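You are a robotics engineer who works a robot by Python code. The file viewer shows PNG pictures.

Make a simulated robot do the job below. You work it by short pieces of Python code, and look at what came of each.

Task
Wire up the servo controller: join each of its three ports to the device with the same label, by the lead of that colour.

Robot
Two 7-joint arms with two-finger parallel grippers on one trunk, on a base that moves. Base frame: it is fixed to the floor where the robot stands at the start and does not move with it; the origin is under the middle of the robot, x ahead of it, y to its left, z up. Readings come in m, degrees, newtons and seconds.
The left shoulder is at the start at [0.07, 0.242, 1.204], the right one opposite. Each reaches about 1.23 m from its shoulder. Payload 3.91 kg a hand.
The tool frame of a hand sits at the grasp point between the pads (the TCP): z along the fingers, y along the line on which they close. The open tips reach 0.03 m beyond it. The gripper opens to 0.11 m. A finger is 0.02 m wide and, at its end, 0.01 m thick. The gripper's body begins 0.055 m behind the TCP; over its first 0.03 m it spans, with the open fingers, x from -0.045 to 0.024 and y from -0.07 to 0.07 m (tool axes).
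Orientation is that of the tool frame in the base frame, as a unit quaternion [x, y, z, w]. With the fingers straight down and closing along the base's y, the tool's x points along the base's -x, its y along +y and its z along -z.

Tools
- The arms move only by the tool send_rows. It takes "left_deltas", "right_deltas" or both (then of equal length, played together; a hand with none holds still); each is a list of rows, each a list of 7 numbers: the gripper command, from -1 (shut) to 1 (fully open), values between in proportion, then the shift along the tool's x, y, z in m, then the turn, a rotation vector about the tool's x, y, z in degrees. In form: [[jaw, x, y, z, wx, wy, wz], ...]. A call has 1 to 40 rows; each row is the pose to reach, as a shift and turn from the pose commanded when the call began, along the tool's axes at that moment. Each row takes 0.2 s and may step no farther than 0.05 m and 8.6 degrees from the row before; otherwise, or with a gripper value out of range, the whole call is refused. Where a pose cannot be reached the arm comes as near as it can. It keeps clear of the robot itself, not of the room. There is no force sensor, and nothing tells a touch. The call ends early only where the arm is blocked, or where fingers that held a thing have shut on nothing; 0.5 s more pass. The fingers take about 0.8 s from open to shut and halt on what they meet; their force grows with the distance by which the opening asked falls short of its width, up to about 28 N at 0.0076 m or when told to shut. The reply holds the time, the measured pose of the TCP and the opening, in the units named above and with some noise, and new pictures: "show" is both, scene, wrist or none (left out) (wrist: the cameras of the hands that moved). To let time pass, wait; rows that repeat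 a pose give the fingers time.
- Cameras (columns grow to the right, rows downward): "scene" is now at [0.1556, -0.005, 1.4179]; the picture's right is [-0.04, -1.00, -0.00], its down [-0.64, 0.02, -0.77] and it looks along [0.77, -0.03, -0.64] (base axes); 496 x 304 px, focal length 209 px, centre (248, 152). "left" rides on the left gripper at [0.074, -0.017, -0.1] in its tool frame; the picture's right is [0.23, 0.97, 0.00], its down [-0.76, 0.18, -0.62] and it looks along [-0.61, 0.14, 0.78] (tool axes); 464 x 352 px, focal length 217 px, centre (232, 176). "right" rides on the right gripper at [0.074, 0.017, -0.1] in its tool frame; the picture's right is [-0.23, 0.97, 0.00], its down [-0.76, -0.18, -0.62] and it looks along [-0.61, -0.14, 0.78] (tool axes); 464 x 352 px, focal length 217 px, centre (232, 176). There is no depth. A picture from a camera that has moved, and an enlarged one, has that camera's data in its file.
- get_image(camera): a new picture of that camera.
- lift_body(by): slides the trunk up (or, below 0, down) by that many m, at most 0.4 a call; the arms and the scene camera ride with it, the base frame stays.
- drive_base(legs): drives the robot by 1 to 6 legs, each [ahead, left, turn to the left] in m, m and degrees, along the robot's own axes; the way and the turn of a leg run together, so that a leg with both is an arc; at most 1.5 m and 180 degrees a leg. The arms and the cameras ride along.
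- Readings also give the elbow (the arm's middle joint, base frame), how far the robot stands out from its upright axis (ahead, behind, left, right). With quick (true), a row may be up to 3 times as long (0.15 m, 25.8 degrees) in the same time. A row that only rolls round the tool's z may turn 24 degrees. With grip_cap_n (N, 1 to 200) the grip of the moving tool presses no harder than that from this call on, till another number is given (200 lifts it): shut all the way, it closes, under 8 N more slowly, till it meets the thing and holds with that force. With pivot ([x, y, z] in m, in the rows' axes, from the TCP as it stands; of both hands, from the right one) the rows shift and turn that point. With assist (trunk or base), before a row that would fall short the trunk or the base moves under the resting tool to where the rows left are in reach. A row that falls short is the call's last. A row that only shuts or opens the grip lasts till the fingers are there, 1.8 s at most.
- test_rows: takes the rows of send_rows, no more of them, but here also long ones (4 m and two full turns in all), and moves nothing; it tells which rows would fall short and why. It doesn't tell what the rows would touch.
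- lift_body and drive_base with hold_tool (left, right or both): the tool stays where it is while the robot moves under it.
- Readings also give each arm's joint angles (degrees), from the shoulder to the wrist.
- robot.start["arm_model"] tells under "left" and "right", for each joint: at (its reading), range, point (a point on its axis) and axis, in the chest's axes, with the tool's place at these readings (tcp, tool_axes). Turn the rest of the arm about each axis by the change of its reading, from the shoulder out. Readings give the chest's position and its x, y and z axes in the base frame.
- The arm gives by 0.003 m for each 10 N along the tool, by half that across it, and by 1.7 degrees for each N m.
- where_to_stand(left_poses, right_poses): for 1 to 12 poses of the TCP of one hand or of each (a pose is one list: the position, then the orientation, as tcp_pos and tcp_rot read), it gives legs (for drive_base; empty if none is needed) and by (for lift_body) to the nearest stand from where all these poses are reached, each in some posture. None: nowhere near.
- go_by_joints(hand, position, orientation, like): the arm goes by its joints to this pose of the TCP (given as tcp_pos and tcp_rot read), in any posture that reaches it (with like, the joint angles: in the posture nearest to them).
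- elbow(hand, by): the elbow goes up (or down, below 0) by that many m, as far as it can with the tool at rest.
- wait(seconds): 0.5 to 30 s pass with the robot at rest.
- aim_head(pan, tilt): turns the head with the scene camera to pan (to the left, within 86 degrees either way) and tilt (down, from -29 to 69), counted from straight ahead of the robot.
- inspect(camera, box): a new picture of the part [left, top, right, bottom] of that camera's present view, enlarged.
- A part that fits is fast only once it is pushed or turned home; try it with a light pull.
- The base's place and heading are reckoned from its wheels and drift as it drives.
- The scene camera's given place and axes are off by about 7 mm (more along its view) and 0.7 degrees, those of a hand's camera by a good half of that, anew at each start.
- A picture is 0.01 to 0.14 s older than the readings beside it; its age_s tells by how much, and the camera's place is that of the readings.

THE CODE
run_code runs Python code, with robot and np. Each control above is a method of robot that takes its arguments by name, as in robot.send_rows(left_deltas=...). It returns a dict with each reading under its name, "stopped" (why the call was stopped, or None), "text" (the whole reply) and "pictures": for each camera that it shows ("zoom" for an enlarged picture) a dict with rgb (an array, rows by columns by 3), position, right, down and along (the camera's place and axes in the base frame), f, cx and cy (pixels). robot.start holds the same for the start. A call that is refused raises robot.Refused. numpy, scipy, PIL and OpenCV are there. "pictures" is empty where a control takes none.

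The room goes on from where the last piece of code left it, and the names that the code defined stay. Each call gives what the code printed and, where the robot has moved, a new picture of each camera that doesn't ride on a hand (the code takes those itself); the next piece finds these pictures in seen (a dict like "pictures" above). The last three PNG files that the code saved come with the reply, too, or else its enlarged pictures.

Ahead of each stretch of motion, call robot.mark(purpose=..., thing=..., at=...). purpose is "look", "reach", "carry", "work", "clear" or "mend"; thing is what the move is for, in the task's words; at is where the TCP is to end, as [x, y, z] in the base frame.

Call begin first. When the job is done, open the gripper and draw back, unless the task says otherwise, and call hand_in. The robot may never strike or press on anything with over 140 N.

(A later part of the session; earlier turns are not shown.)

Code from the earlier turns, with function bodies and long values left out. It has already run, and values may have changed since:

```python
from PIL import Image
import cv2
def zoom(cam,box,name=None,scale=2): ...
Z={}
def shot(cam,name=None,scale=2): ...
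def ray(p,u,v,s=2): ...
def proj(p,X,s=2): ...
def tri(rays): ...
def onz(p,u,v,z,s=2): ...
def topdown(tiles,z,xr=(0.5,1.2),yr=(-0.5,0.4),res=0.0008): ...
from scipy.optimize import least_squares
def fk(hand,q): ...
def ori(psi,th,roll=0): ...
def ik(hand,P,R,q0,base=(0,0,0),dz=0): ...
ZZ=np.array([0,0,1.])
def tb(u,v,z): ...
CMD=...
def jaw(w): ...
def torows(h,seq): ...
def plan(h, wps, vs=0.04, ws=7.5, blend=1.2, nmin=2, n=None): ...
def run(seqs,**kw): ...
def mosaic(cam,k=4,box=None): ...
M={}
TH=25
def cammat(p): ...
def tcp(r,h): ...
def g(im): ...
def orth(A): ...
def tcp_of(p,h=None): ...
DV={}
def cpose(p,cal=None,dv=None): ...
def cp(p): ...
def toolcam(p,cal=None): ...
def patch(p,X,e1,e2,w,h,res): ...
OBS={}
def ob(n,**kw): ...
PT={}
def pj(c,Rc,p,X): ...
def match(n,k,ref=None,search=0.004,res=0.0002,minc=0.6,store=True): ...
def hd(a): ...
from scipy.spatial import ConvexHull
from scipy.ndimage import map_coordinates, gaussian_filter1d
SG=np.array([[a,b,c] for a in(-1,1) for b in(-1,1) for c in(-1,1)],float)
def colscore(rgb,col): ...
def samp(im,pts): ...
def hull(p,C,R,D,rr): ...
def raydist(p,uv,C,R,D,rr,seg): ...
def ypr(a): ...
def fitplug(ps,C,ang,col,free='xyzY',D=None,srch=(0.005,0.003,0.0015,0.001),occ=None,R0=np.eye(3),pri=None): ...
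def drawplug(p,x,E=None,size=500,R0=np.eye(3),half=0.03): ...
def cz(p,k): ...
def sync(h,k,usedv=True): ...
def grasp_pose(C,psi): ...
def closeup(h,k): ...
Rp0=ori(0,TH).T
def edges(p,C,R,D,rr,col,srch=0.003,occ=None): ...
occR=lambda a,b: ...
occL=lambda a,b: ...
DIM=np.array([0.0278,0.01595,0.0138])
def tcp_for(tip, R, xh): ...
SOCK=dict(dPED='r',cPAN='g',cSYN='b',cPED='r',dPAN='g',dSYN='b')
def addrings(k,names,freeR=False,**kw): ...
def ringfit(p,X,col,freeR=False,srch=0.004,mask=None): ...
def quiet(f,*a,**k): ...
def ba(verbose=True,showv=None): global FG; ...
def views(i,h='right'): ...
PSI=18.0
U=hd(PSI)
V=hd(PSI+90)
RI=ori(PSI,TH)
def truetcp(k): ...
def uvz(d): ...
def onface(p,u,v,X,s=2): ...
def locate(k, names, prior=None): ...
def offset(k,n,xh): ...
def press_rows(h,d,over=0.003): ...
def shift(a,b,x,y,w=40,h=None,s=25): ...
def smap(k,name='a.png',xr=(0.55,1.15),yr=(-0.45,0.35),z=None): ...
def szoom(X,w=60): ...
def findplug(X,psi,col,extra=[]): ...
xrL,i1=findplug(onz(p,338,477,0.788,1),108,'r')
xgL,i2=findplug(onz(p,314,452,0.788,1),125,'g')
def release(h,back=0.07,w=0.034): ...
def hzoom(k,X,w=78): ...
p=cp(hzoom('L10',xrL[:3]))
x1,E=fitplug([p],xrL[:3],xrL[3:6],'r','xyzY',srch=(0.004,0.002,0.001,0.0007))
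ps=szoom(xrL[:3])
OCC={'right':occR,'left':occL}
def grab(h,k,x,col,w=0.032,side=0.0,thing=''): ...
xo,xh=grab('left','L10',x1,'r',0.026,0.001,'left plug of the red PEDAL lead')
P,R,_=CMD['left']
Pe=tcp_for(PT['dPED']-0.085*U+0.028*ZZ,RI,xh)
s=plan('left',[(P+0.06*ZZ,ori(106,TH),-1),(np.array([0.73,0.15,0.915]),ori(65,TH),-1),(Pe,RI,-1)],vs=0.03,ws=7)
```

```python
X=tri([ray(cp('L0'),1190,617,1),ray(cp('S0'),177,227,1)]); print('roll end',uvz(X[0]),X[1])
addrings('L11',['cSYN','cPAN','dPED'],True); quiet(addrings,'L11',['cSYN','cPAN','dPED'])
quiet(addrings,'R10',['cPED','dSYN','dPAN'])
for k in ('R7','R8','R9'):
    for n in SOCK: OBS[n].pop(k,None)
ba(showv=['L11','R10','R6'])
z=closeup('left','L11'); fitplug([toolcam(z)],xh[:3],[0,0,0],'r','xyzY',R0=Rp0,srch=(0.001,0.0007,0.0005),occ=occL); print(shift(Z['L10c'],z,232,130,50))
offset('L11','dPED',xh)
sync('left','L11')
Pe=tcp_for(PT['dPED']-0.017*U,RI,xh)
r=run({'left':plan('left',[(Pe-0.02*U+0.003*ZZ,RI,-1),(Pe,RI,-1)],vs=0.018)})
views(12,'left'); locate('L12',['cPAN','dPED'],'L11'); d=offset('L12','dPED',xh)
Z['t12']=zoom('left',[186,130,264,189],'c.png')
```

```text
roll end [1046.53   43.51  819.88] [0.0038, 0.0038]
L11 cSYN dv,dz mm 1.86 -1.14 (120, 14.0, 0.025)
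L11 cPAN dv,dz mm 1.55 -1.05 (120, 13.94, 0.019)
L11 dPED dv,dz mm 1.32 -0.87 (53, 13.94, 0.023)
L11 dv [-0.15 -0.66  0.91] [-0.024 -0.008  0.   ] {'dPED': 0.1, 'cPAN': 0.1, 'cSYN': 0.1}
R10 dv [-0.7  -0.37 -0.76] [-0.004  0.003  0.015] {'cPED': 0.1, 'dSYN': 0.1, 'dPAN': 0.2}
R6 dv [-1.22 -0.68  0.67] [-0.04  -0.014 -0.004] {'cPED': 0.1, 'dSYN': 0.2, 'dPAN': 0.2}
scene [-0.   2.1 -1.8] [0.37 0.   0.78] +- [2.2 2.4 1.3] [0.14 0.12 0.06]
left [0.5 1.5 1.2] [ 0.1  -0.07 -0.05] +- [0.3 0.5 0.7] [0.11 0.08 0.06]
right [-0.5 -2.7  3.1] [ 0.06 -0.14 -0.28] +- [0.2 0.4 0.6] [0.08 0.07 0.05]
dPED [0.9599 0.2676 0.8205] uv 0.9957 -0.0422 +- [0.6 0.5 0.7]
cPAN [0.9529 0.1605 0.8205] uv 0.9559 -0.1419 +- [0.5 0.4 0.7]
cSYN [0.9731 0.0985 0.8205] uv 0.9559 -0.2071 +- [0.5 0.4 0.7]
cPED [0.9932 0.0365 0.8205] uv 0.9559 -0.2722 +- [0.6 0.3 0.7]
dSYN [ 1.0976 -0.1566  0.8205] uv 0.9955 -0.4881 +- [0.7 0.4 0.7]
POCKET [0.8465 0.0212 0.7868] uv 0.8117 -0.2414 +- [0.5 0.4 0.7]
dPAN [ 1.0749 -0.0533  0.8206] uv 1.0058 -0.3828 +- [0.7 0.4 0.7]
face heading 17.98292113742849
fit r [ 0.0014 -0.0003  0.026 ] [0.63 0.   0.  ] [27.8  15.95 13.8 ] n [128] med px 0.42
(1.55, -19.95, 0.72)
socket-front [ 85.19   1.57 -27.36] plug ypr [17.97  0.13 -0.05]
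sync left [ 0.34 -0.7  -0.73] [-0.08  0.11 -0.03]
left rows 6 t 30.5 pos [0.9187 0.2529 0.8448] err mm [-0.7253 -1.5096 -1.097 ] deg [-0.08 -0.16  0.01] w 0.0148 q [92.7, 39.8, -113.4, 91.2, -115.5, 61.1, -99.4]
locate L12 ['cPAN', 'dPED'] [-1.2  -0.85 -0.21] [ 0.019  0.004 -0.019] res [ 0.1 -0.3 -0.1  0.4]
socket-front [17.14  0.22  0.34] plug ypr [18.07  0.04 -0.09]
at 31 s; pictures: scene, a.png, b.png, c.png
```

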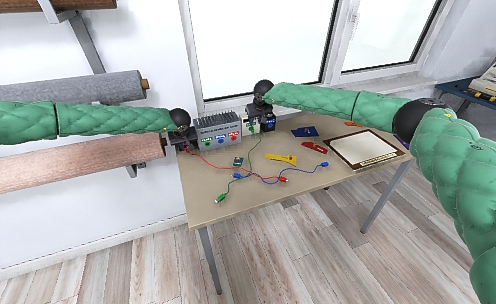

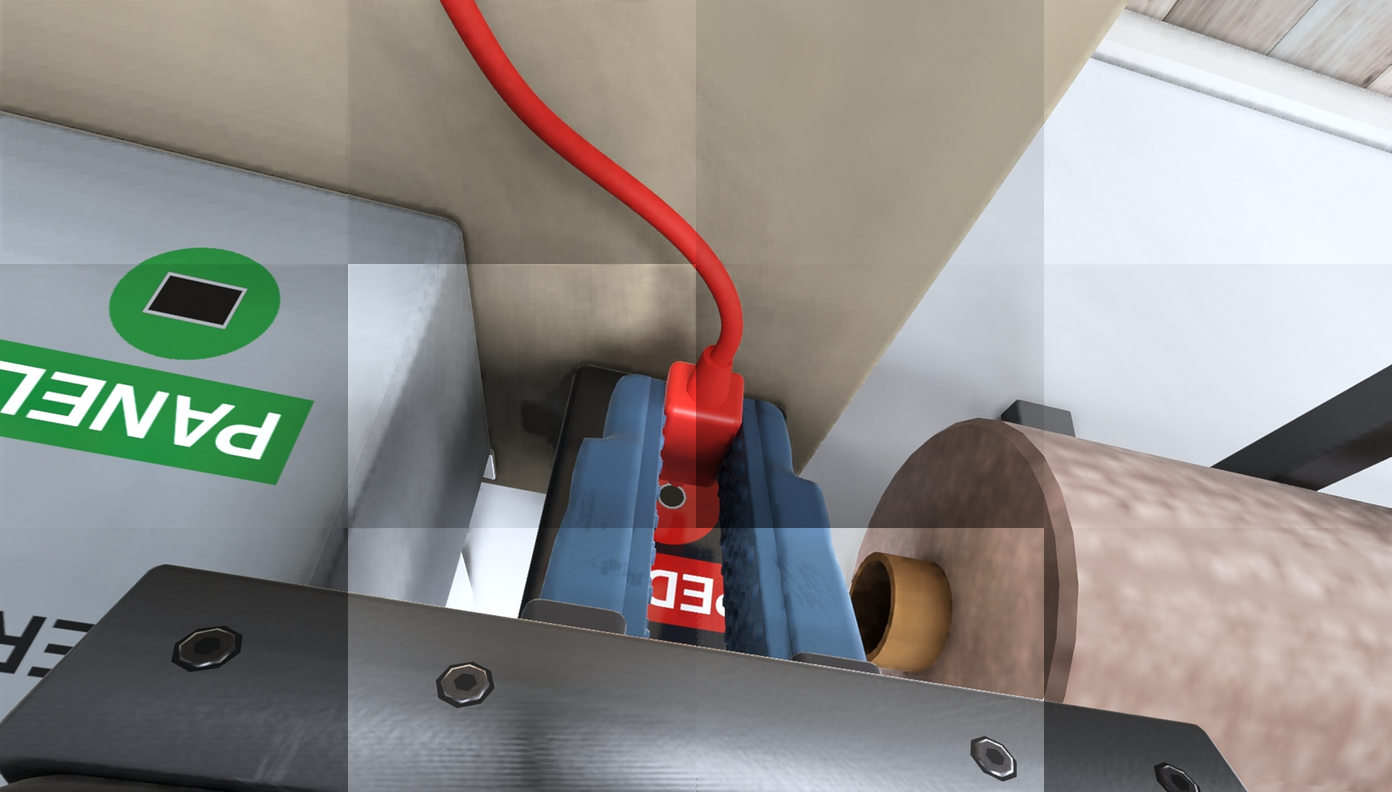

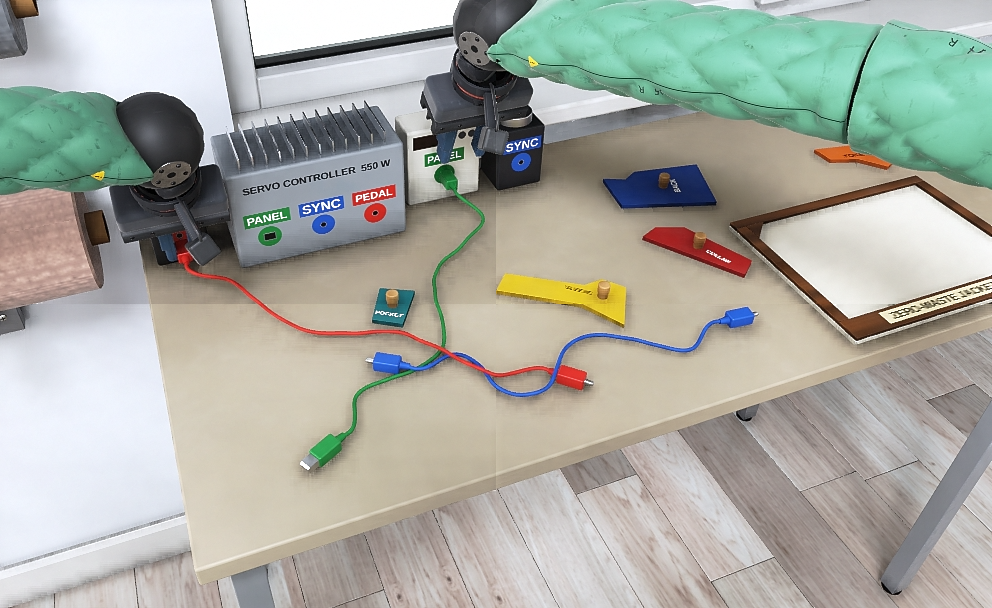

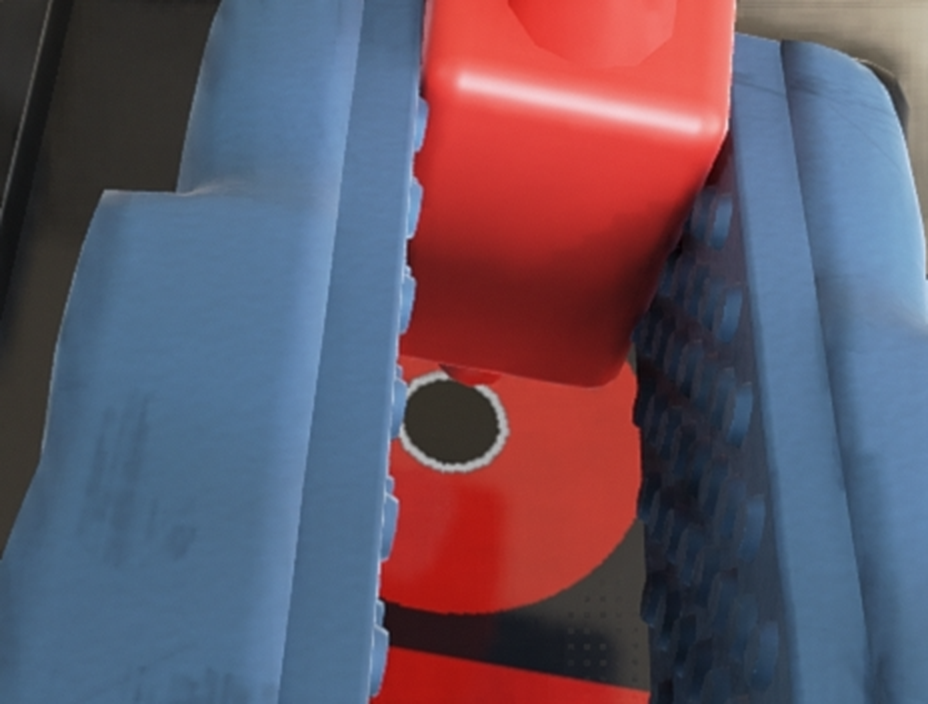

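```python
def overlay(z,xh,dist,name='a.png'):
    p=toolcam(z); x=xh.copy(); size=900; half=0.024
    im=drawplug(p,x,None,size,Rp0,half); c=proj(p,x[:3],1); k=size/2/(half*p['f']/((x[:3]-p['position'])@p['along']))
    Rp=Rp0@ypr(x[3:6]); a=np.radians(np.arange(0,360,10))
    for L,rad,colr in ((0.014+0.0105,0.00275,(0,255,255)),(0.014+dist,0.003,(255,255,255))):
        uv=(proj(p,x[:3]+np.c_[np.full(36,L),rad*np.cos(a),rad*np.sin(a)]@Rp.T,1)-c)*k+size/2-.5
        for q in uv: cv2.circle(im,(int(q[0]),int(q[1])),1,colr,-1)
    Image.fromarray(im).save(name)
xo,_=fitplug([toolcam(Z['L10o'])],xo[:3],[0,0,0],'r','xyzY',R0=Rp0,srch=(0.001,0.0007))
z=closeup('left','L12'); Z['g12']=z
x_,_=fitplug([toolcam(z)],np.r_[xh[:2],xo[2]],[0,0,0],'r','xyY',R0=Rp0,srch=(0.001,0.0007,0.0005),occ=occL)
overlay(z,xh,d@U)
```

```text
fit r [ 0.0002 -0.0009  0.0277] [-0.35  0.    0.  ] [27.8  15.95 13.8 ] n [206] med px 0.22
fit r [0.0006 0.     0.0277] [0.29 0.   0.  ] [27.8  15.95 13.8 ] n [129] med px 0.44
at 31 s; pictures: a.png
```

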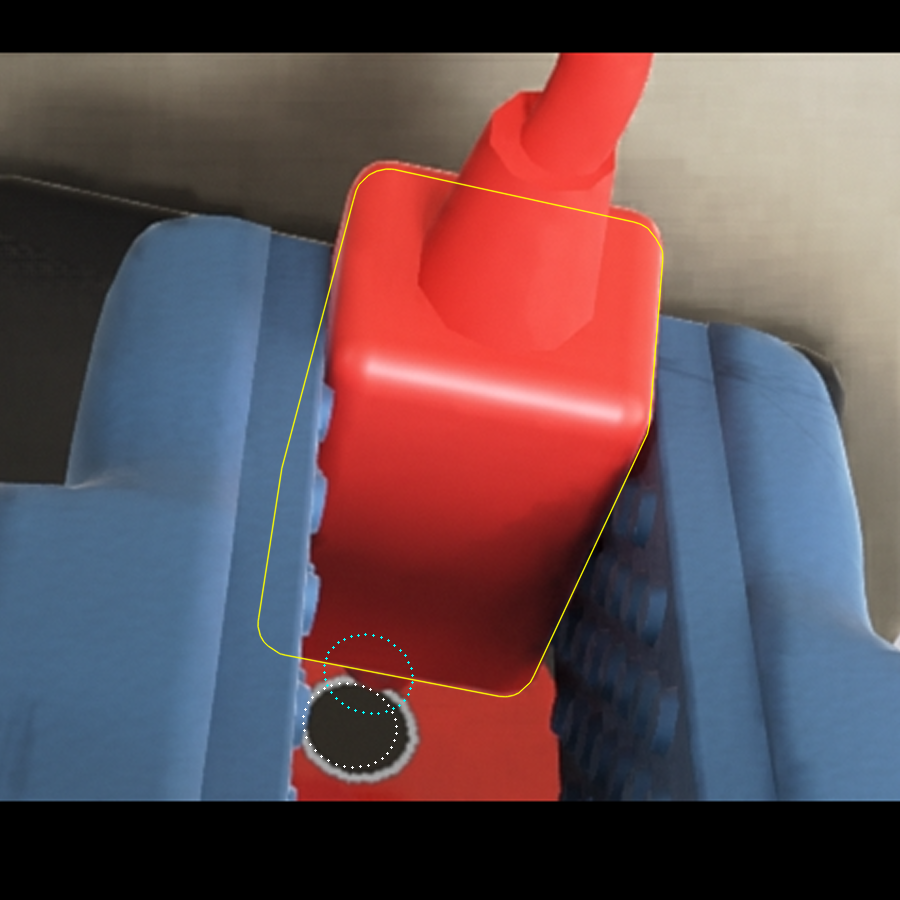

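```python
def seat(h,i,n,names,xh,d,thing,over=0.0045,pull=0.0017):
    H=h[0].upper(); col=SOCK[n]
    s=press_rows(h,d,over)
    robot.mark(purpose='work',thing='press '+thing,at=s[-1][0].tolist())
    r=run({h:s})
    k=H+str(i)+'p'; M[k]=mosaic(h,4,[0,0,464,260]); locate(k,names,H+str(i)); d1=offset(k,n,xh); z1=closeup(h,k)
    fitplug([toolcam(z1)],xh[:3],[0,0,0],col,'xyY',R0=Rp0,srch=(0.001,0.0007,0.0005),occ=OCC[h])
    for m in SOCK: OBS[m].pop(k,None)
    Image.fromarray(M[k]['rgb']).resize((1392,792),Image.LANCZOS).save('a.png')
    if r['stopped'] or d1@U>0.0013: print('NOT HOME'); return
    P,R,j=CMD[h]; b=over+d1@U+pull
    robot.mark(purpose='work',thing='light pull on '+thing,at=(P-b*U).tolist())
    r=run({h:[(P-0.65*b*U,R,j),(P-b*U,R,j)]})
    k2=H+str(i)+'q'; M[k2]=mosaic(h,4,[0,0,464,260]); locate(k2,names,k); offset(k2,n,xh); z2=closeup(h,k2)
    for m in SOCK: OBS[m].pop(k2,None)
    fitplug([toolcam(z2)],xh[:3],[0,0,0],col,'xyY',R0=Rp0,srch=(0.001,0.0007,0.0005),occ=OCC[h])
    Z[k]=z1; Z[k2]=z2
    Image.fromarray(np.hstack([M[k]['rgb'][450:880,700:1150],M[k2]['rgb'][450:880,700:1150]])).resize((1350,645),Image.LANCZOS).save('a.png')
    M['S'+str(i)+'q']=mosaic('scene',4,[140,85,380,235]); Image.fromarray(M['S'+str(i)+'q']['rgb']).save('b.png')
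xh[:3]=[0.0004,0,0.0277]
d=offset('L12','dPED',xh)
seat('left',12,'dPED',['cPAN','dPED'],xh,d,'red plug in the PEDAL device')
```

```text
socket-front [17.41  0.22  0.24] plug ypr [18.07  0.04 -0.09]
left rows 6 t 32.2 pos [0.9374 0.2592 0.8443] err mm [-2.7931 -2.1885 -1.8406] deg [-0.03  0.67  0.29] w 0.0147 q [92.3, 38.8, -113.0, 87.9, -113.7, 60.8, -102.1]
locate L12p ['cPAN', 'dPED'] [-4.99  1.75  2.23] [-0.629  0.049  0.477] res [ -3.7   7.6   5.6 -10.9]
socket-front [ 4.02 -3.27 -0.04] plug ypr [18.68  0.87 -0.41]
fit r [0.0004 0.     0.0277] [-0.03  0.    0.  ] [27.8  15.95 13.8 ] n [128] med px 0.58
NOT HOME
at 32 s; pictures: scene, a.png
```

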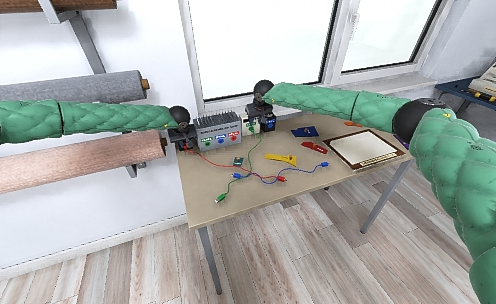

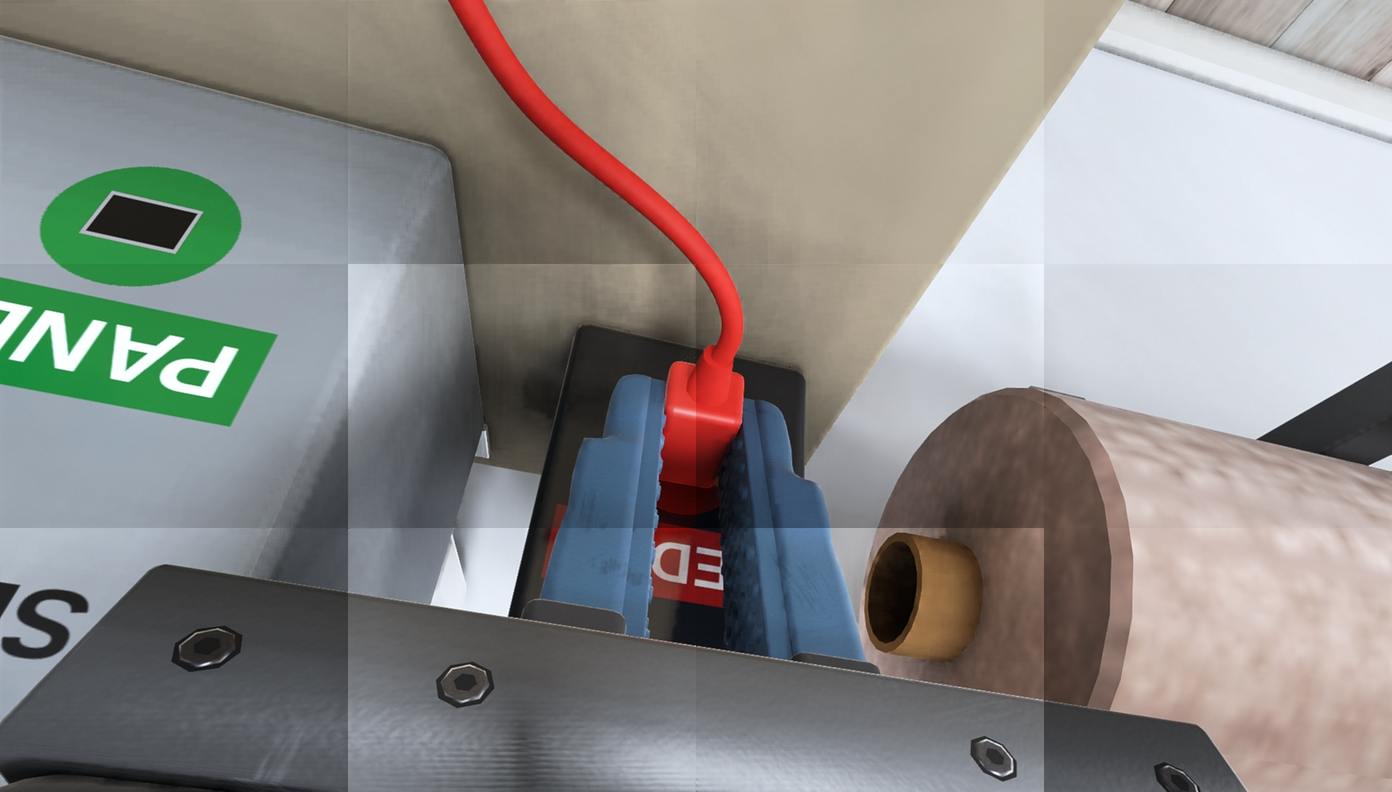

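```python
RING=0.01397
def ringpts(p,X,col,sr,mask):
    pxs=np.linalg.norm(X-p['position'])/p['f']; m=int(max(0.0009,2.2*pxs)/0.00005)
    ang=np.radians(np.arange(0,360,3.)); dirs=np.outer(np.cos(ang),V)+np.outer(np.sin(ang),ZZ)
    rs=RING+np.arange(-sr-m*0.00005,sr+m*0.00005,0.00005); uv=proj(p,X+dirs[:,None]*rs[:,None],1)
    H,W=p['rgb'].shape[:2]; ok=((uv[...,0]>1)&(uv[...,0]<W-1)&(uv[...,1]>1)&(uv[...,1]<H-1)).all(1)
    pr=samp(p['rgb'],uv); s=colscore(pr,col)
    gs=-gaussian_filter1d(s,m/4,axis=1,order=1) if sr>0.001 else np.linalg.norm(gaussian_filter1d(pr,m/4,axis=1,order=1),axis=2)
    i=m+gs[:,m:-m].argmax(1); n_=np.arange(len(i)); ok&=(s[n_,i-m]>0.1)&(s[n_,i+m]<0.06)
    q=uv[n_,i][ok]
    return q[mask[q[:,1].astype(int),q[:,0].astype(int)]==0]
SEATED=['dPAN']
def occmask(k,xh=None):
    p=M[k]; mk=np.zeros(p['rgb'].shape[:2],np.uint8)
    def fill(uv): cv2.fillConvexPoly(mk,np.int32(np.clip(uv[ConvexHull(uv).vertices],-5000,5000)),1)
    if xh is not None:
        tc=toolcam(k); fill(proj(tc,xh[:3]+(SG*(DIM/2+0.0008))@Rp0.T,1))
        for sy in(-1,1): fill(proj(tc,np.array([0,sy*0.0135,-0.012])+SG*[0.0115,0.0062,0.043],1))
    for n in SEATED: fill(proj(cp(k),PT[n]-0.022*U+(SG*[0.022,0.0092,0.0082])@ypr([PSI,0,0]).T,1))
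    return mk
def locate(k,names,prior=None,held=True):
    DV[k]=DV[prior].copy() if prior is not None else np.zeros(6); p=M[k]
    for sr in (0.004,0.002,0.0012,0.0005):
        mk=occmask(k,xh if held else None); Q={n:ringpts(cp(k),PT[n],SOCK[n],sr,mk) for n in names}; Q={n:q for n,q in Q.items() if len(q)>5}
        def res(d):
            c,Rc=cpose(p,dv=d); out={}
            for n,q in Q.items():
                dd=np.c_[(q-[p['cx'],p['cy']])/p['f'],np.ones(len(q))]@Rc.T; X=c+dd*(((PT[n]-c)@U)/(dd@U))[:,None]
                out[n]=np.linalg.norm(X-PT[n],axis=1)-RING
            return out
        def f(d):
            e=np.concatenate(list(res(d).values()))/0.0003
            return np.r_[np.sign(e)*np.sqrt(2*(np.sqrt(1+4*e*e)-1))/2,d[:3]/0.0012,d[3:]/0.0007]
        DV[k]=least_squares(f,DV[k],x_scale=1e-3).x
    print('locate',k,(DV[k][:3]*1e3).round(2),np.degrees(DV[k][3:]).round(3),{n:(len(e),round(float(np.median(abs(e)))*1e3,3)) for n,e in res(DV[k]).items()})
locate('L12',['cPAN','dPED'],'L12'); offset('L12','dPED',xh)
locate('L12p',['cPAN','dPED'],'L12'); d1=offset('L12p','dPED',xh)
```

```text
locate L12 [-1.1  -1.01 -0.33] [ 0.013 -0.005 -0.001] {'cPAN': (120, 0.031), 'dPED': (14, 0.05)}
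socket-front [17.35  0.37  0.35] plug ypr [18.09  0.03 -0.1 ]
locate L12p [-0.2  -0.07  0.67] [ 0.009 -0.007 -0.003] {'cPAN': (120, 0.027), 'dPED': (6, 0.046)}
socket-front [-0.5   0.17  0.76] plug ypr [18.21  0.62  0.18]
at 32 s; pictures: none, as the robot has not moved
```

```python
def tug(h,i,n,names,b,thing):
    H=h[0].upper(); k=H+str(i)+'p'; P,R,j=CMD[h]
    robot.mark(purpose='work',thing='light pull on '+thing,at=(P-b*U).tolist())
    r=run({h:[(P-0.65*b*U,R,j),(P-b*U,R,j)]})
    k2=H+str(i)+'q'; M[k2]=mosaic(h,4,[0,0,464,260]); locate(k2,names,k); offset(k2,n,xh)
    Image.fromarray(np.hstack([M[k]['rgb'][450:880,700:1150],M[k2]['rgb'][450:880,700:1150]])).resize((1350,645),Image.LANCZOS).save('a.png')
    print('label shift px',shift(M[k],M[k2],915 if h=='left' else 945,760,35,30,15))
    M['S'+str(i)+'q']=mosaic('scene',4,[140,85,380,235]); Image.fromarray(M['S'+str(i)+'q']['rgb']).save('b.png')
def seat(h,i,n,names,d,thing,over=0.0045,pull=0.0017):
    H=h[0].upper(); col=SOCK[n]
    s=press_rows(h,d,over)
    robot.mark(purpose='work',thing='press '+thing,at=s[-1][0].tolist())
    r=run({h:s})
    k=H+str(i)+'p'; M[k]=mosaic(h,4,[0,0,464,260]); locate(k,names,H+str(i)); d1=offset(k,n,xh); z1=closeup(h,k)
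    fitplug([toolcam(z1)],xh[:3],[0,0,0],col,'xyY',R0=Rp0,srch=(0.001,0.0007,0.0005),occ=OCC[h])
    Image.fromarray(M[k]['rgb']).resize((1392,792),Image.LANCZOS).save('a.png')
    if r['stopped'] or d1@U>0.0013: print('NOT HOME'); return
    tug(h,i,n,names,over+d1@U+pull,thing)
tug('left',12,'dPED',['cPAN','dPED'],0.0045-0.0005+0.0017,'red plug in the PEDAL device')
zoom('scene',[222,155,302,204],'c.png');
```

```text
left rows 2 t 32.9 pos [0.9374 0.2593 0.844 ] err mm [ 2.628  -0.3271 -2.1406] deg [0.17 0.11 0.31] w 0.0147 q [92.4, 39.1, -113.0, 88.5, -114.7, 60.7, -101.3]
locate L12q [-0.76 -0.33 -0.55] [-0.008  0.007 -0.005] {'cPAN': (120, 0.023), 'dPED': (6, 0.054)}
socket-front [-0.77  0.17  0.65] plug ypr [18.2  -0.08  0.14]
label shift px (-0.29, 0.11, 0.99)
at 33 s; pictures: scene, a.png, b.png, c.png
```

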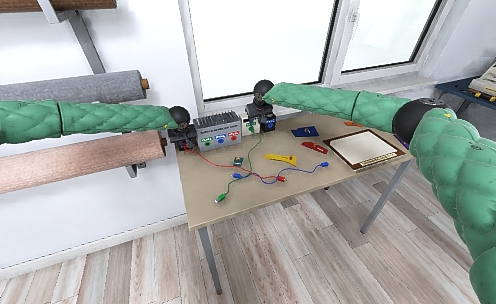

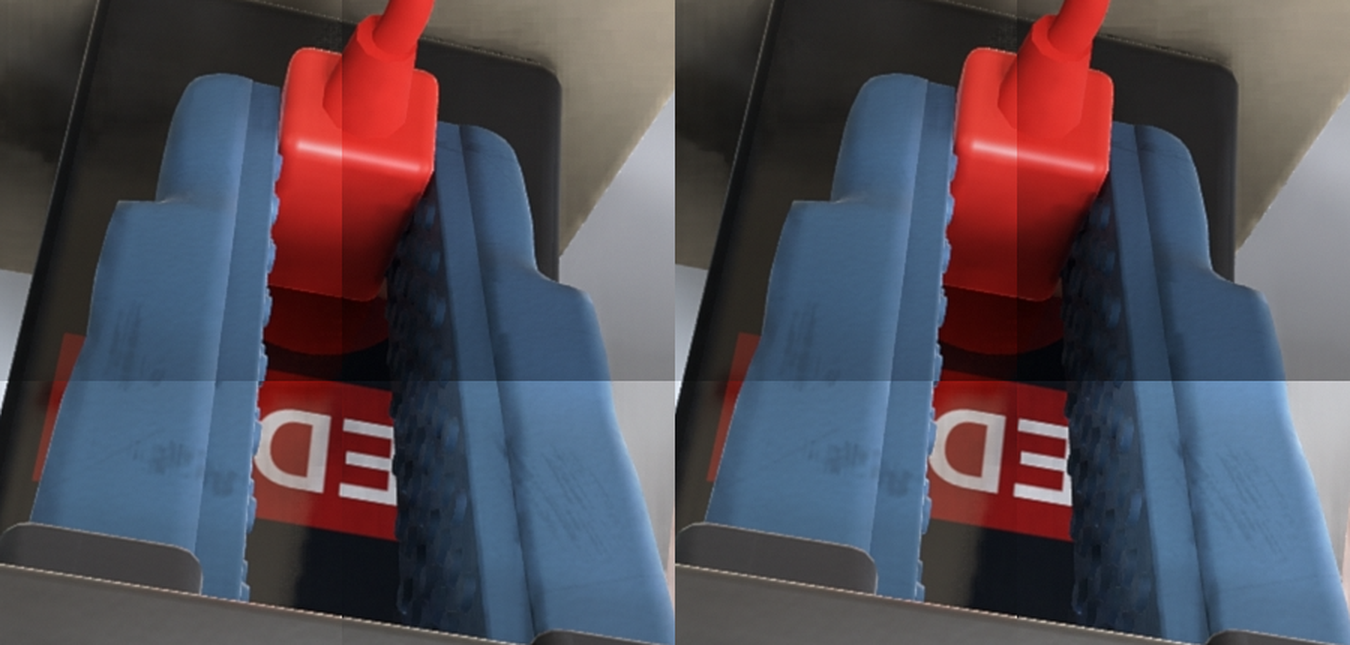

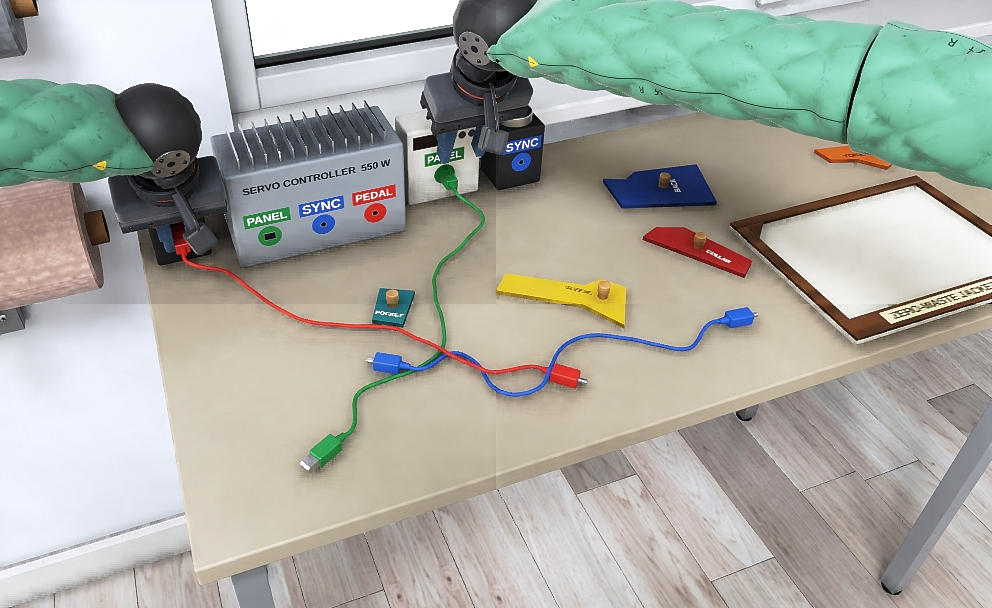

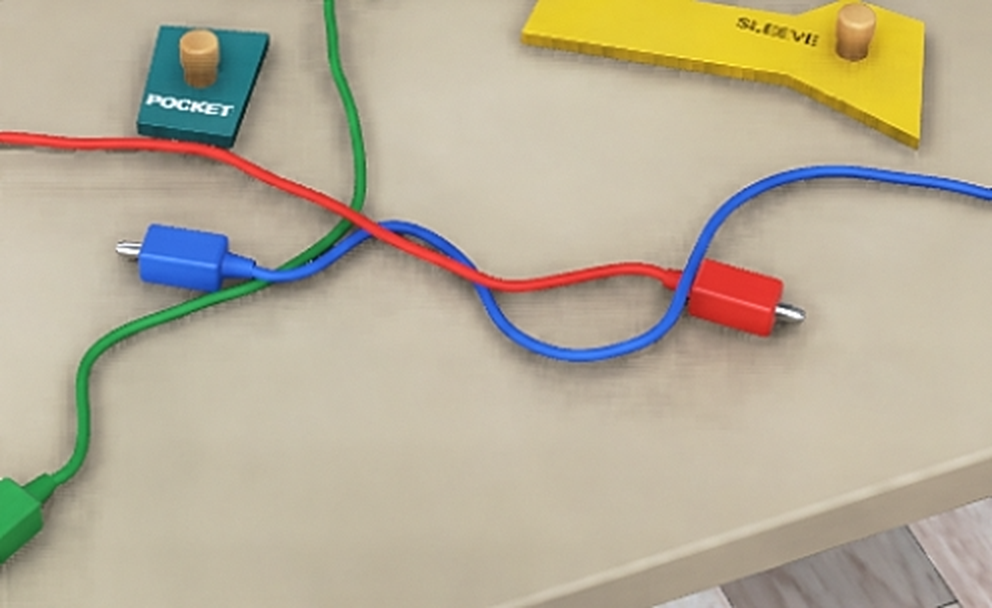

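```python
SEATED.append('dPED')
p=cp('S12q')
xbL,i1=findplug(onz(p,387,362,0.788,1),84,'b'); xbR,i2=findplug(onz(p,739,317,0.788,1),-72,'b')
sync('right','R10',False)
r=release('left')
M['L13']=mosaic('left',4,[0,0,464,260]); sync('left','L13',False)
PL,RL=grasp_pose(xbL[:3]+[0,0.002,0],xbL[3]); PR,RRt=grasp_pose(xbR[:3],xbR[3])
robot.mark(purpose='reach',thing='both plugs of the blue SYNC lead',at=PR.tolist())
sr=plan('right',[(PR-0.06*RRt[:,2],RRt,jaw(0.036))]); sl=plan('left',[(PL-0.06*RL[:,2],RL,jaw(0.03))],n=len(sr))
print(robot.test_rows(left_deltas=torows('left',sl),right_deltas=torows('right',sr))['text'])
r=run({'left':sl,'right':sr})
M['R14']=mosaic('right',4,[0,0,464,260]); Image.fromarray(M['R14']['rgb']).resize((1392,792),Image.LANCZOS).save('c.png')
views(14,'left')
```

```text
fit b [0.7693 0.0237 0.7879] [74.75  0.    0.  ] [27.8  15.95 13.8 ] n [68] med px 0.13
fit b [ 0.8183 -0.3634  0.7879] [-78.6   0.    0. ] [27.8  15.95 13.8 ] n [64] med px 0.16
sync right [1.25 1.01 0.91] [-0.08  0.1  -0.25]
left rows 5 t 35.0 pos [0.897  0.2471 0.9089] err mm [-0.1261 -0.2952 -0.6822] deg [-0.02 -0.15  0.25] w 0.0343 q [97.4, 41.9, -112.7, 96.8, -113.2, 65.5, -98.6]
sync left [ 0.76 -1.18 -0.59] [-0.02 -0.02  0.2 ]
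every row is in reach
left rows 15 t 39.2 pos [ 0.7584 -0.0111  0.8688] err mm [-0.8368  0.181   0.8215] deg [-0.09  0.11 -0.22] w 0.031 q [90.0, 18.0, -106.6, 96.5, -103.4, 95.7, -25.5]
right rows 15 t 39.2 pos [ 0.8099 -0.326   0.8657] err mm [-0.867  -0.2244 -2.2785] deg [ 0.23 -0.21  0.3 ] w 0.0369 q [78.8, 47.6, -91.5, 99.7, -118.5, 97.8, -48.5]
at 39 s; pictures: scene, c.png, a.png, b.png
```

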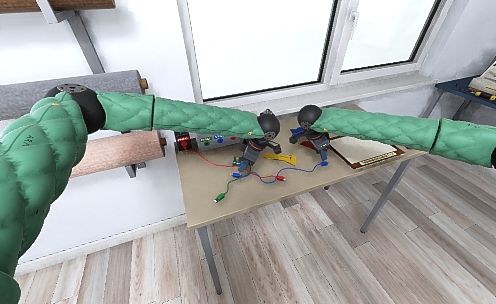

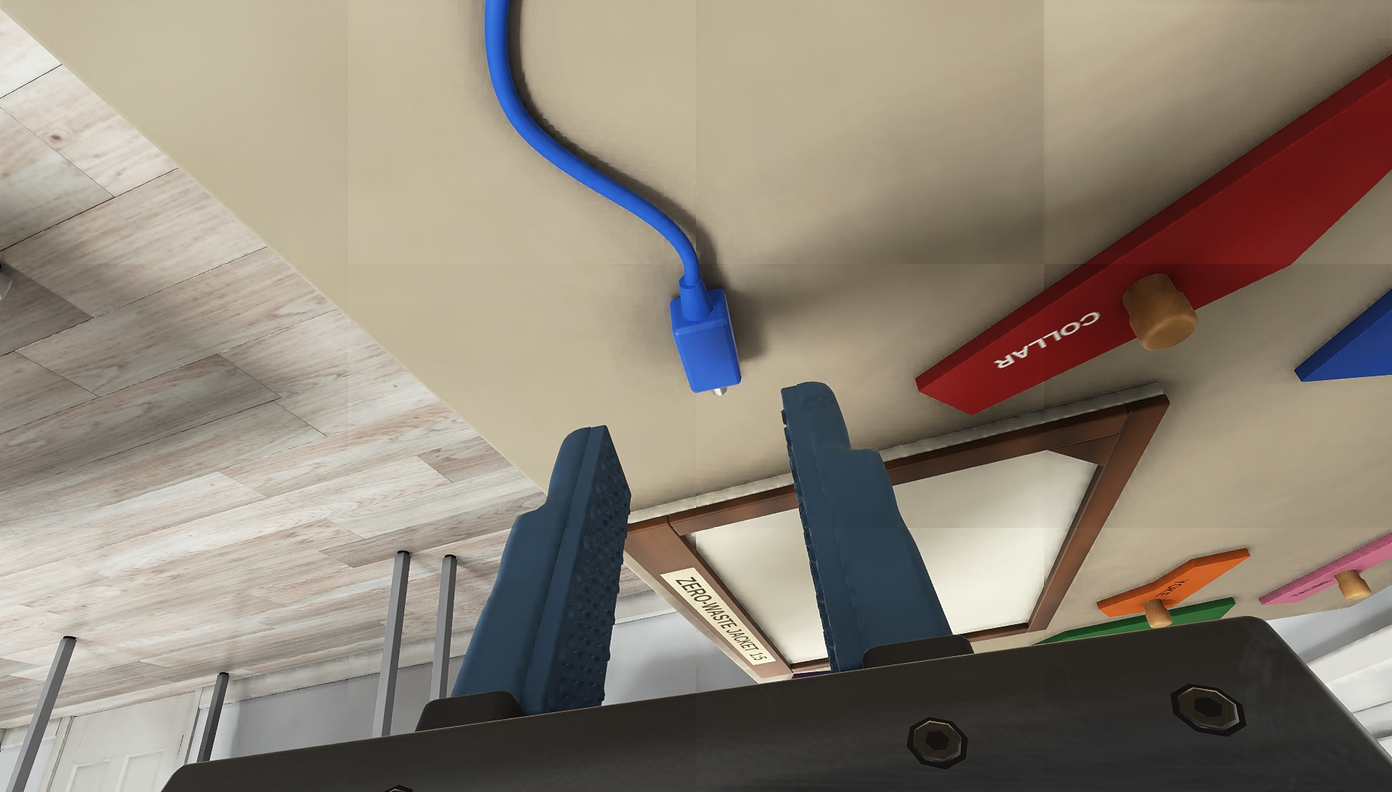

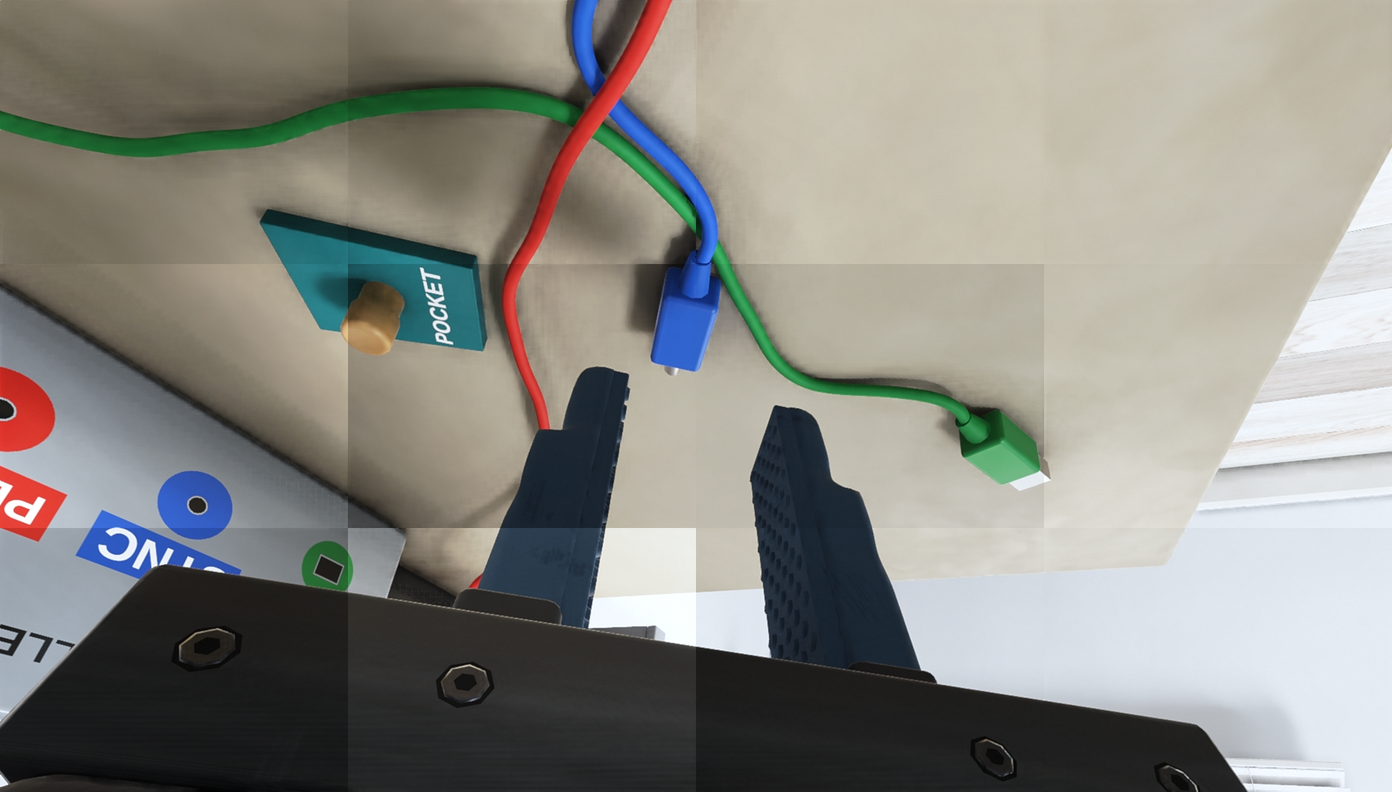

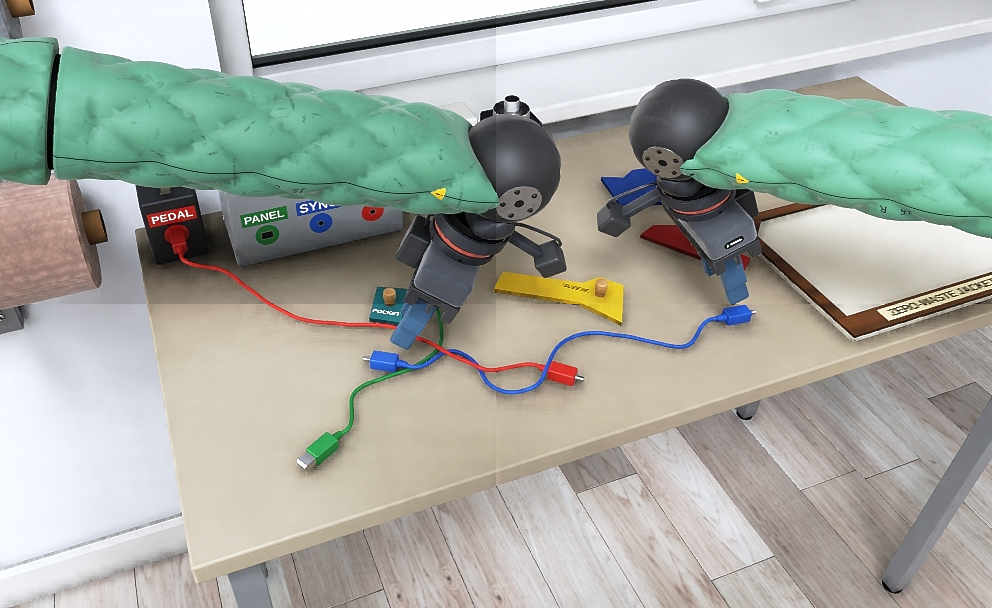

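```python
p=cp(hzoom('L14',xbL[:3]))
xL,E=fitplug([p],xbL[:3],xbL[3:6],'b','xyzY',srch=(0.004,0.002,0.001,0.0007))
fitplug([p],xL[:3],xL[3:6],'b','xyzYPR',srch=(0.001,0.0007))
i1=drawplug(p,xL,E[0])
p=cp(hzoom('R14',xbR[:3]))
xR,E=fitplug([p],xbR[:3],xbR[3:6],'b','xyzY',srch=(0.004,0.002,0.001,0.0007))
fitplug([p],xR[:3],xR[3:6],'b','xyzYPR',srch=(0.001,0.0007))
Image.fromarray(np.hstack([i1,drawplug(p,xR,E[0])])).save('a.png')
for uv in [(722,262),(738,295),(755,327),(772,357),(795,378),(830,387)]:
    d=onz(cp('L14'),*uv,xL[2]-0.005,0.75)-xL[:3]; print('green cord',(ypr(xL[3:6]).T@d*1e3).round(1))
for uv in [(530,250),(510,300),(520,360)]:
    for dz in(0,0.015):
        d=onz(cp('L14'),*uv,xL[2]+dz,0.75)-xL[:3]; print('red cord',(ypr(xL[3:6]).T@d*1e3).round(1))
```

```text
fit b [0.7698 0.0247 0.7875] [75.48  0.    0.  ] [27.8  15.95 13.8 ] n [181] med px 0.32
fit b [0.7698 0.0245 0.7877] [75.51  0.12 -0.32] [27.8  15.95 13.8 ] n [182] med px 0.39
fit b [ 0.8196 -0.3634  0.7878] [-79.15   0.     0.  ] [27.8  15.95 13.8 ] n [183] med px 0.24
fit b [ 0.8197 -0.3637  0.7875] [-79.07  -0.69  -0.02] [27.8  15.95 13.8 ] n [183] med px 0.21
green cord [-19.8   6.6  -5. ]
green cord [-9.8 13.7 -5. ]
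green cord [ 1.  21.8 -5. ]
green cord [12.1 30.6 -5. ]
green cord [19.5 40.9 -5. ]
green cord [20.3 53.5 -5. ]
red cord [-13.8 -45.    0. ]
red cord [-27.6 -41.3  15. ]
red cord [  6.2 -51.5   0. ]
red cord [ -9.7 -47.2  15. ]
red cord [ 32.6 -49.9   0. ]
red cord [ 13.9 -45.7  15. ]
at 39 s; pictures: a.png
```

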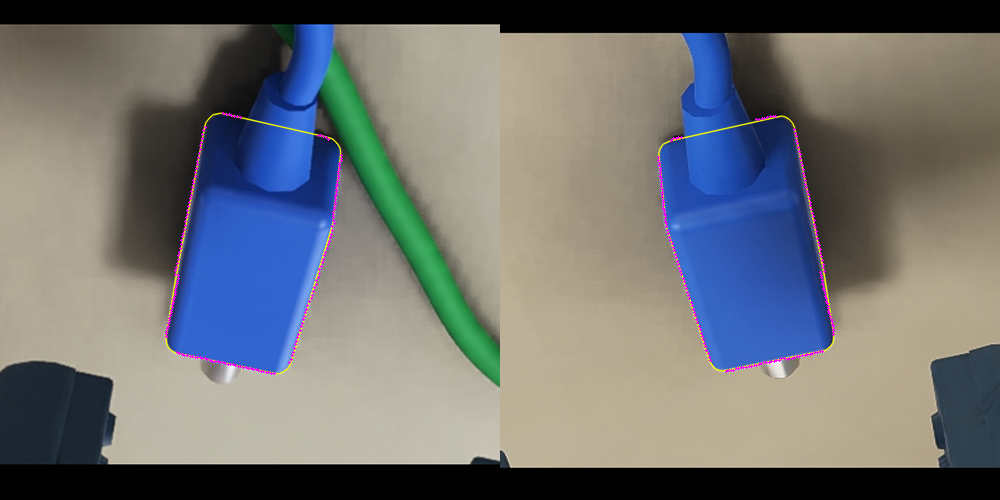

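```python
sync('left','L14'); sync('right','R14')
def gp(x): return x[:3]-0.013*hd(x[3])+0.0257*ZZ,ori(x[3],TH)
PL,RL=gp(xL); PR,RRt=gp(xR)
robot.mark(purpose='reach',thing='both plugs of the blue SYNC lead',at=PL.tolist())
f_=hd(xL[3])
sl=plan('left',[(PL+0.017*f_+0.012*ZZ,RL,jaw(0.024)),(PL+0.017*f_,RL,jaw(0.024)),(PL,RL,jaw(0.024))],vs=0.016,blend=0.4)
sr=plan('right',[(PR,RRt,jaw(0.03))],n=len(sl))
print([((ypr(xL[3:6]).T@(q[0]-PL))*1e3).round(1) for q in sl])
r=run({'left':sl,'right':sr})
XO={}; ims=[]
for h in('left','right'):
    z=closeup(h,'x'); Z[h+'15o']=z
    XO[h],E=fitplug([toolcam(z)],[-0.0005,0,0.0283],[0,0,0],'b','xyzY',R0=Rp0,srch=(0.003,0.002,0.001,0.001,0.0007)); ims.append(drawplug(toolcam(z),XO[h],E[0],600,Rp0,0.026))
views(15,'left'); Image.fromarray(np.hstack(ims)).save('c.png')
```

```text
sync left [-2.33  1.53  0.94] [-0.18  0.07 -0.2 ]
sync right [-0.61 -1.36 -1.45] [ 0.19 -0.23  0.29]
[array([-20.5,   3.6,  52.4]), array([-12. ,   2.8,  43.2]), array([-2.7,  1.9, 33.2]), array([ 6.5,  1. , 23.2]), array([15.1,  0.2, 13. ]), array([15.3,  0. ,  1.8]), array([ 4.6, -0. ,  0. ]), array([0., 0., 0.])]
left rows 8 t 41.3 pos [0.7677 0.0122 0.8142] err mm [1.116  0.0624 0.9758] deg [ 0.53 -0.02  0.05] w 0.0241 q [87.0, 18.8, -108.8, 94.1, -106.6, 93.0, -26.0]
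right rows 8 t 41.3 pos [ 0.8168 -0.3484  0.8126] err mm [-0.3741  2.2105 -0.9137] deg [-0.13  0.18 -0.25] w 0.031 q [75.8, 47.5, -92.8, 95.8, -120.7, 94.0, -49.4]
fit b [ 0.007  -0.0041  0.015 ] [3.25 0.   0.  ] [27.8  15.95 13.8 ] n [179] med px 1.43
fit b [-0.0011 -0.0009  0.0282] [0.1 0.  0. ] [27.8  15.95 13.8 ] n [209] med px 0.15
at 41 s; pictures: scene, a.png, b.png, c.png
```

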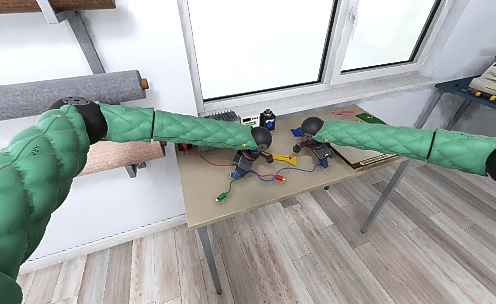

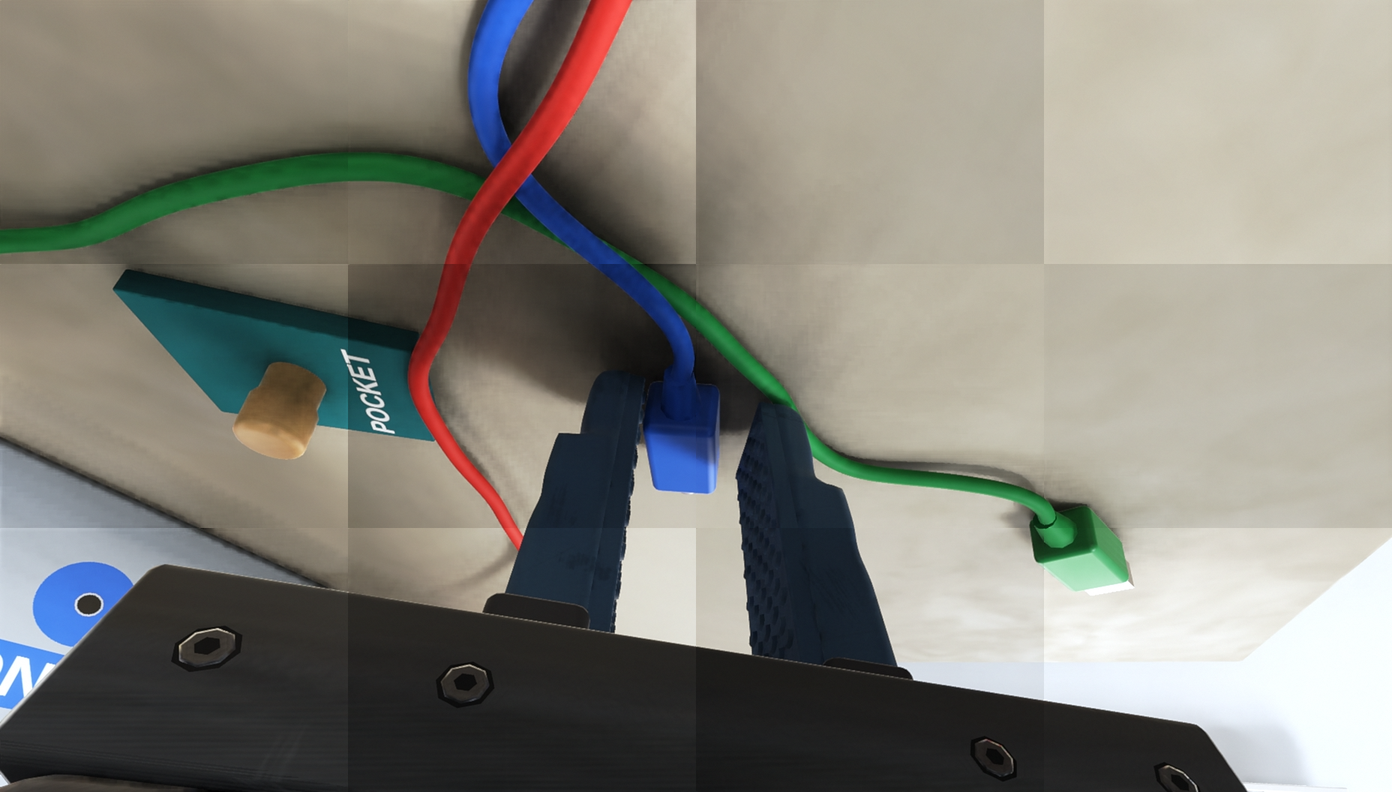

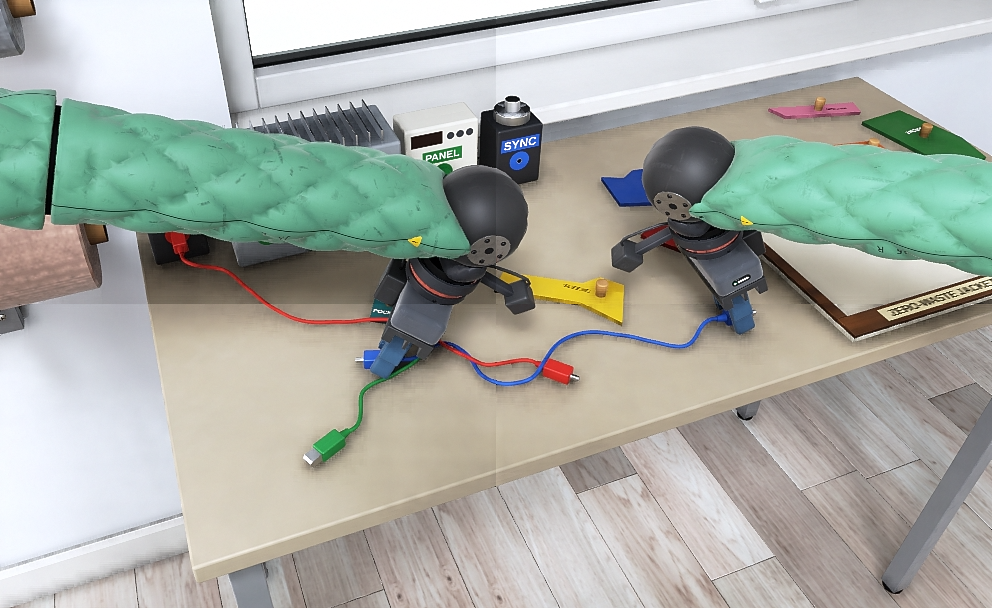

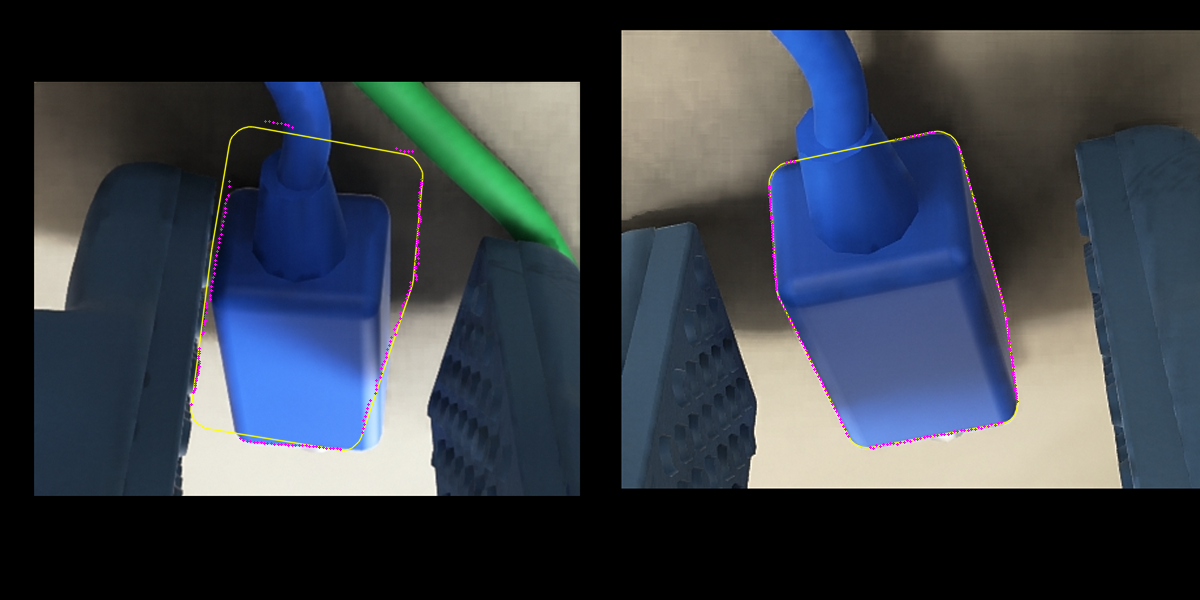

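```python
z=Z['left15o']; tc=toolcam(z)
c0=np.array([-0.0005,0,0.0288])+Rp0@[0.006,0,0]
x,E=fitplug([tc],c0,[11,0,0],'b','xyY',R0=Rp0,srch=(0.002,0.001,0.001))
x,E=fitplug([tc],x[:3],x[3:6],'b','xyzY',R0=Rp0,srch=(0.001,0.0007))
fitplug([tc],x[:3],x[3:6],'b','xyzYPR',R0=Rp0,srch=(0.001,0.0007))
print('fwd,left,up from TCP',Rp0.T@x[:3])
Image.fromarray(drawplug(tc,x,E[0],600,Rp0,0.026)).save('a.png'); XO['left']=x
```

```text
fit b [-0.0047 -0.0012  0.0313] [12.23  0.    0.  ] [27.8  15.95 13.8 ] n [200] med px 0.85
fit b [-0.0061 -0.0009  0.0335] [13.64  0.    0.  ] [27.8  15.95 13.8 ] n [203] med px 0.29
fit b [-0.0058 -0.0009  0.0328] [13.45  0.89 -0.07] [27.8  15.95 13.8 ] n [205] med px 0.16
fwd,left,up from TCP [ 0.0197 -0.0009 -0.0277]
at 41 s; pictures: a.png
```

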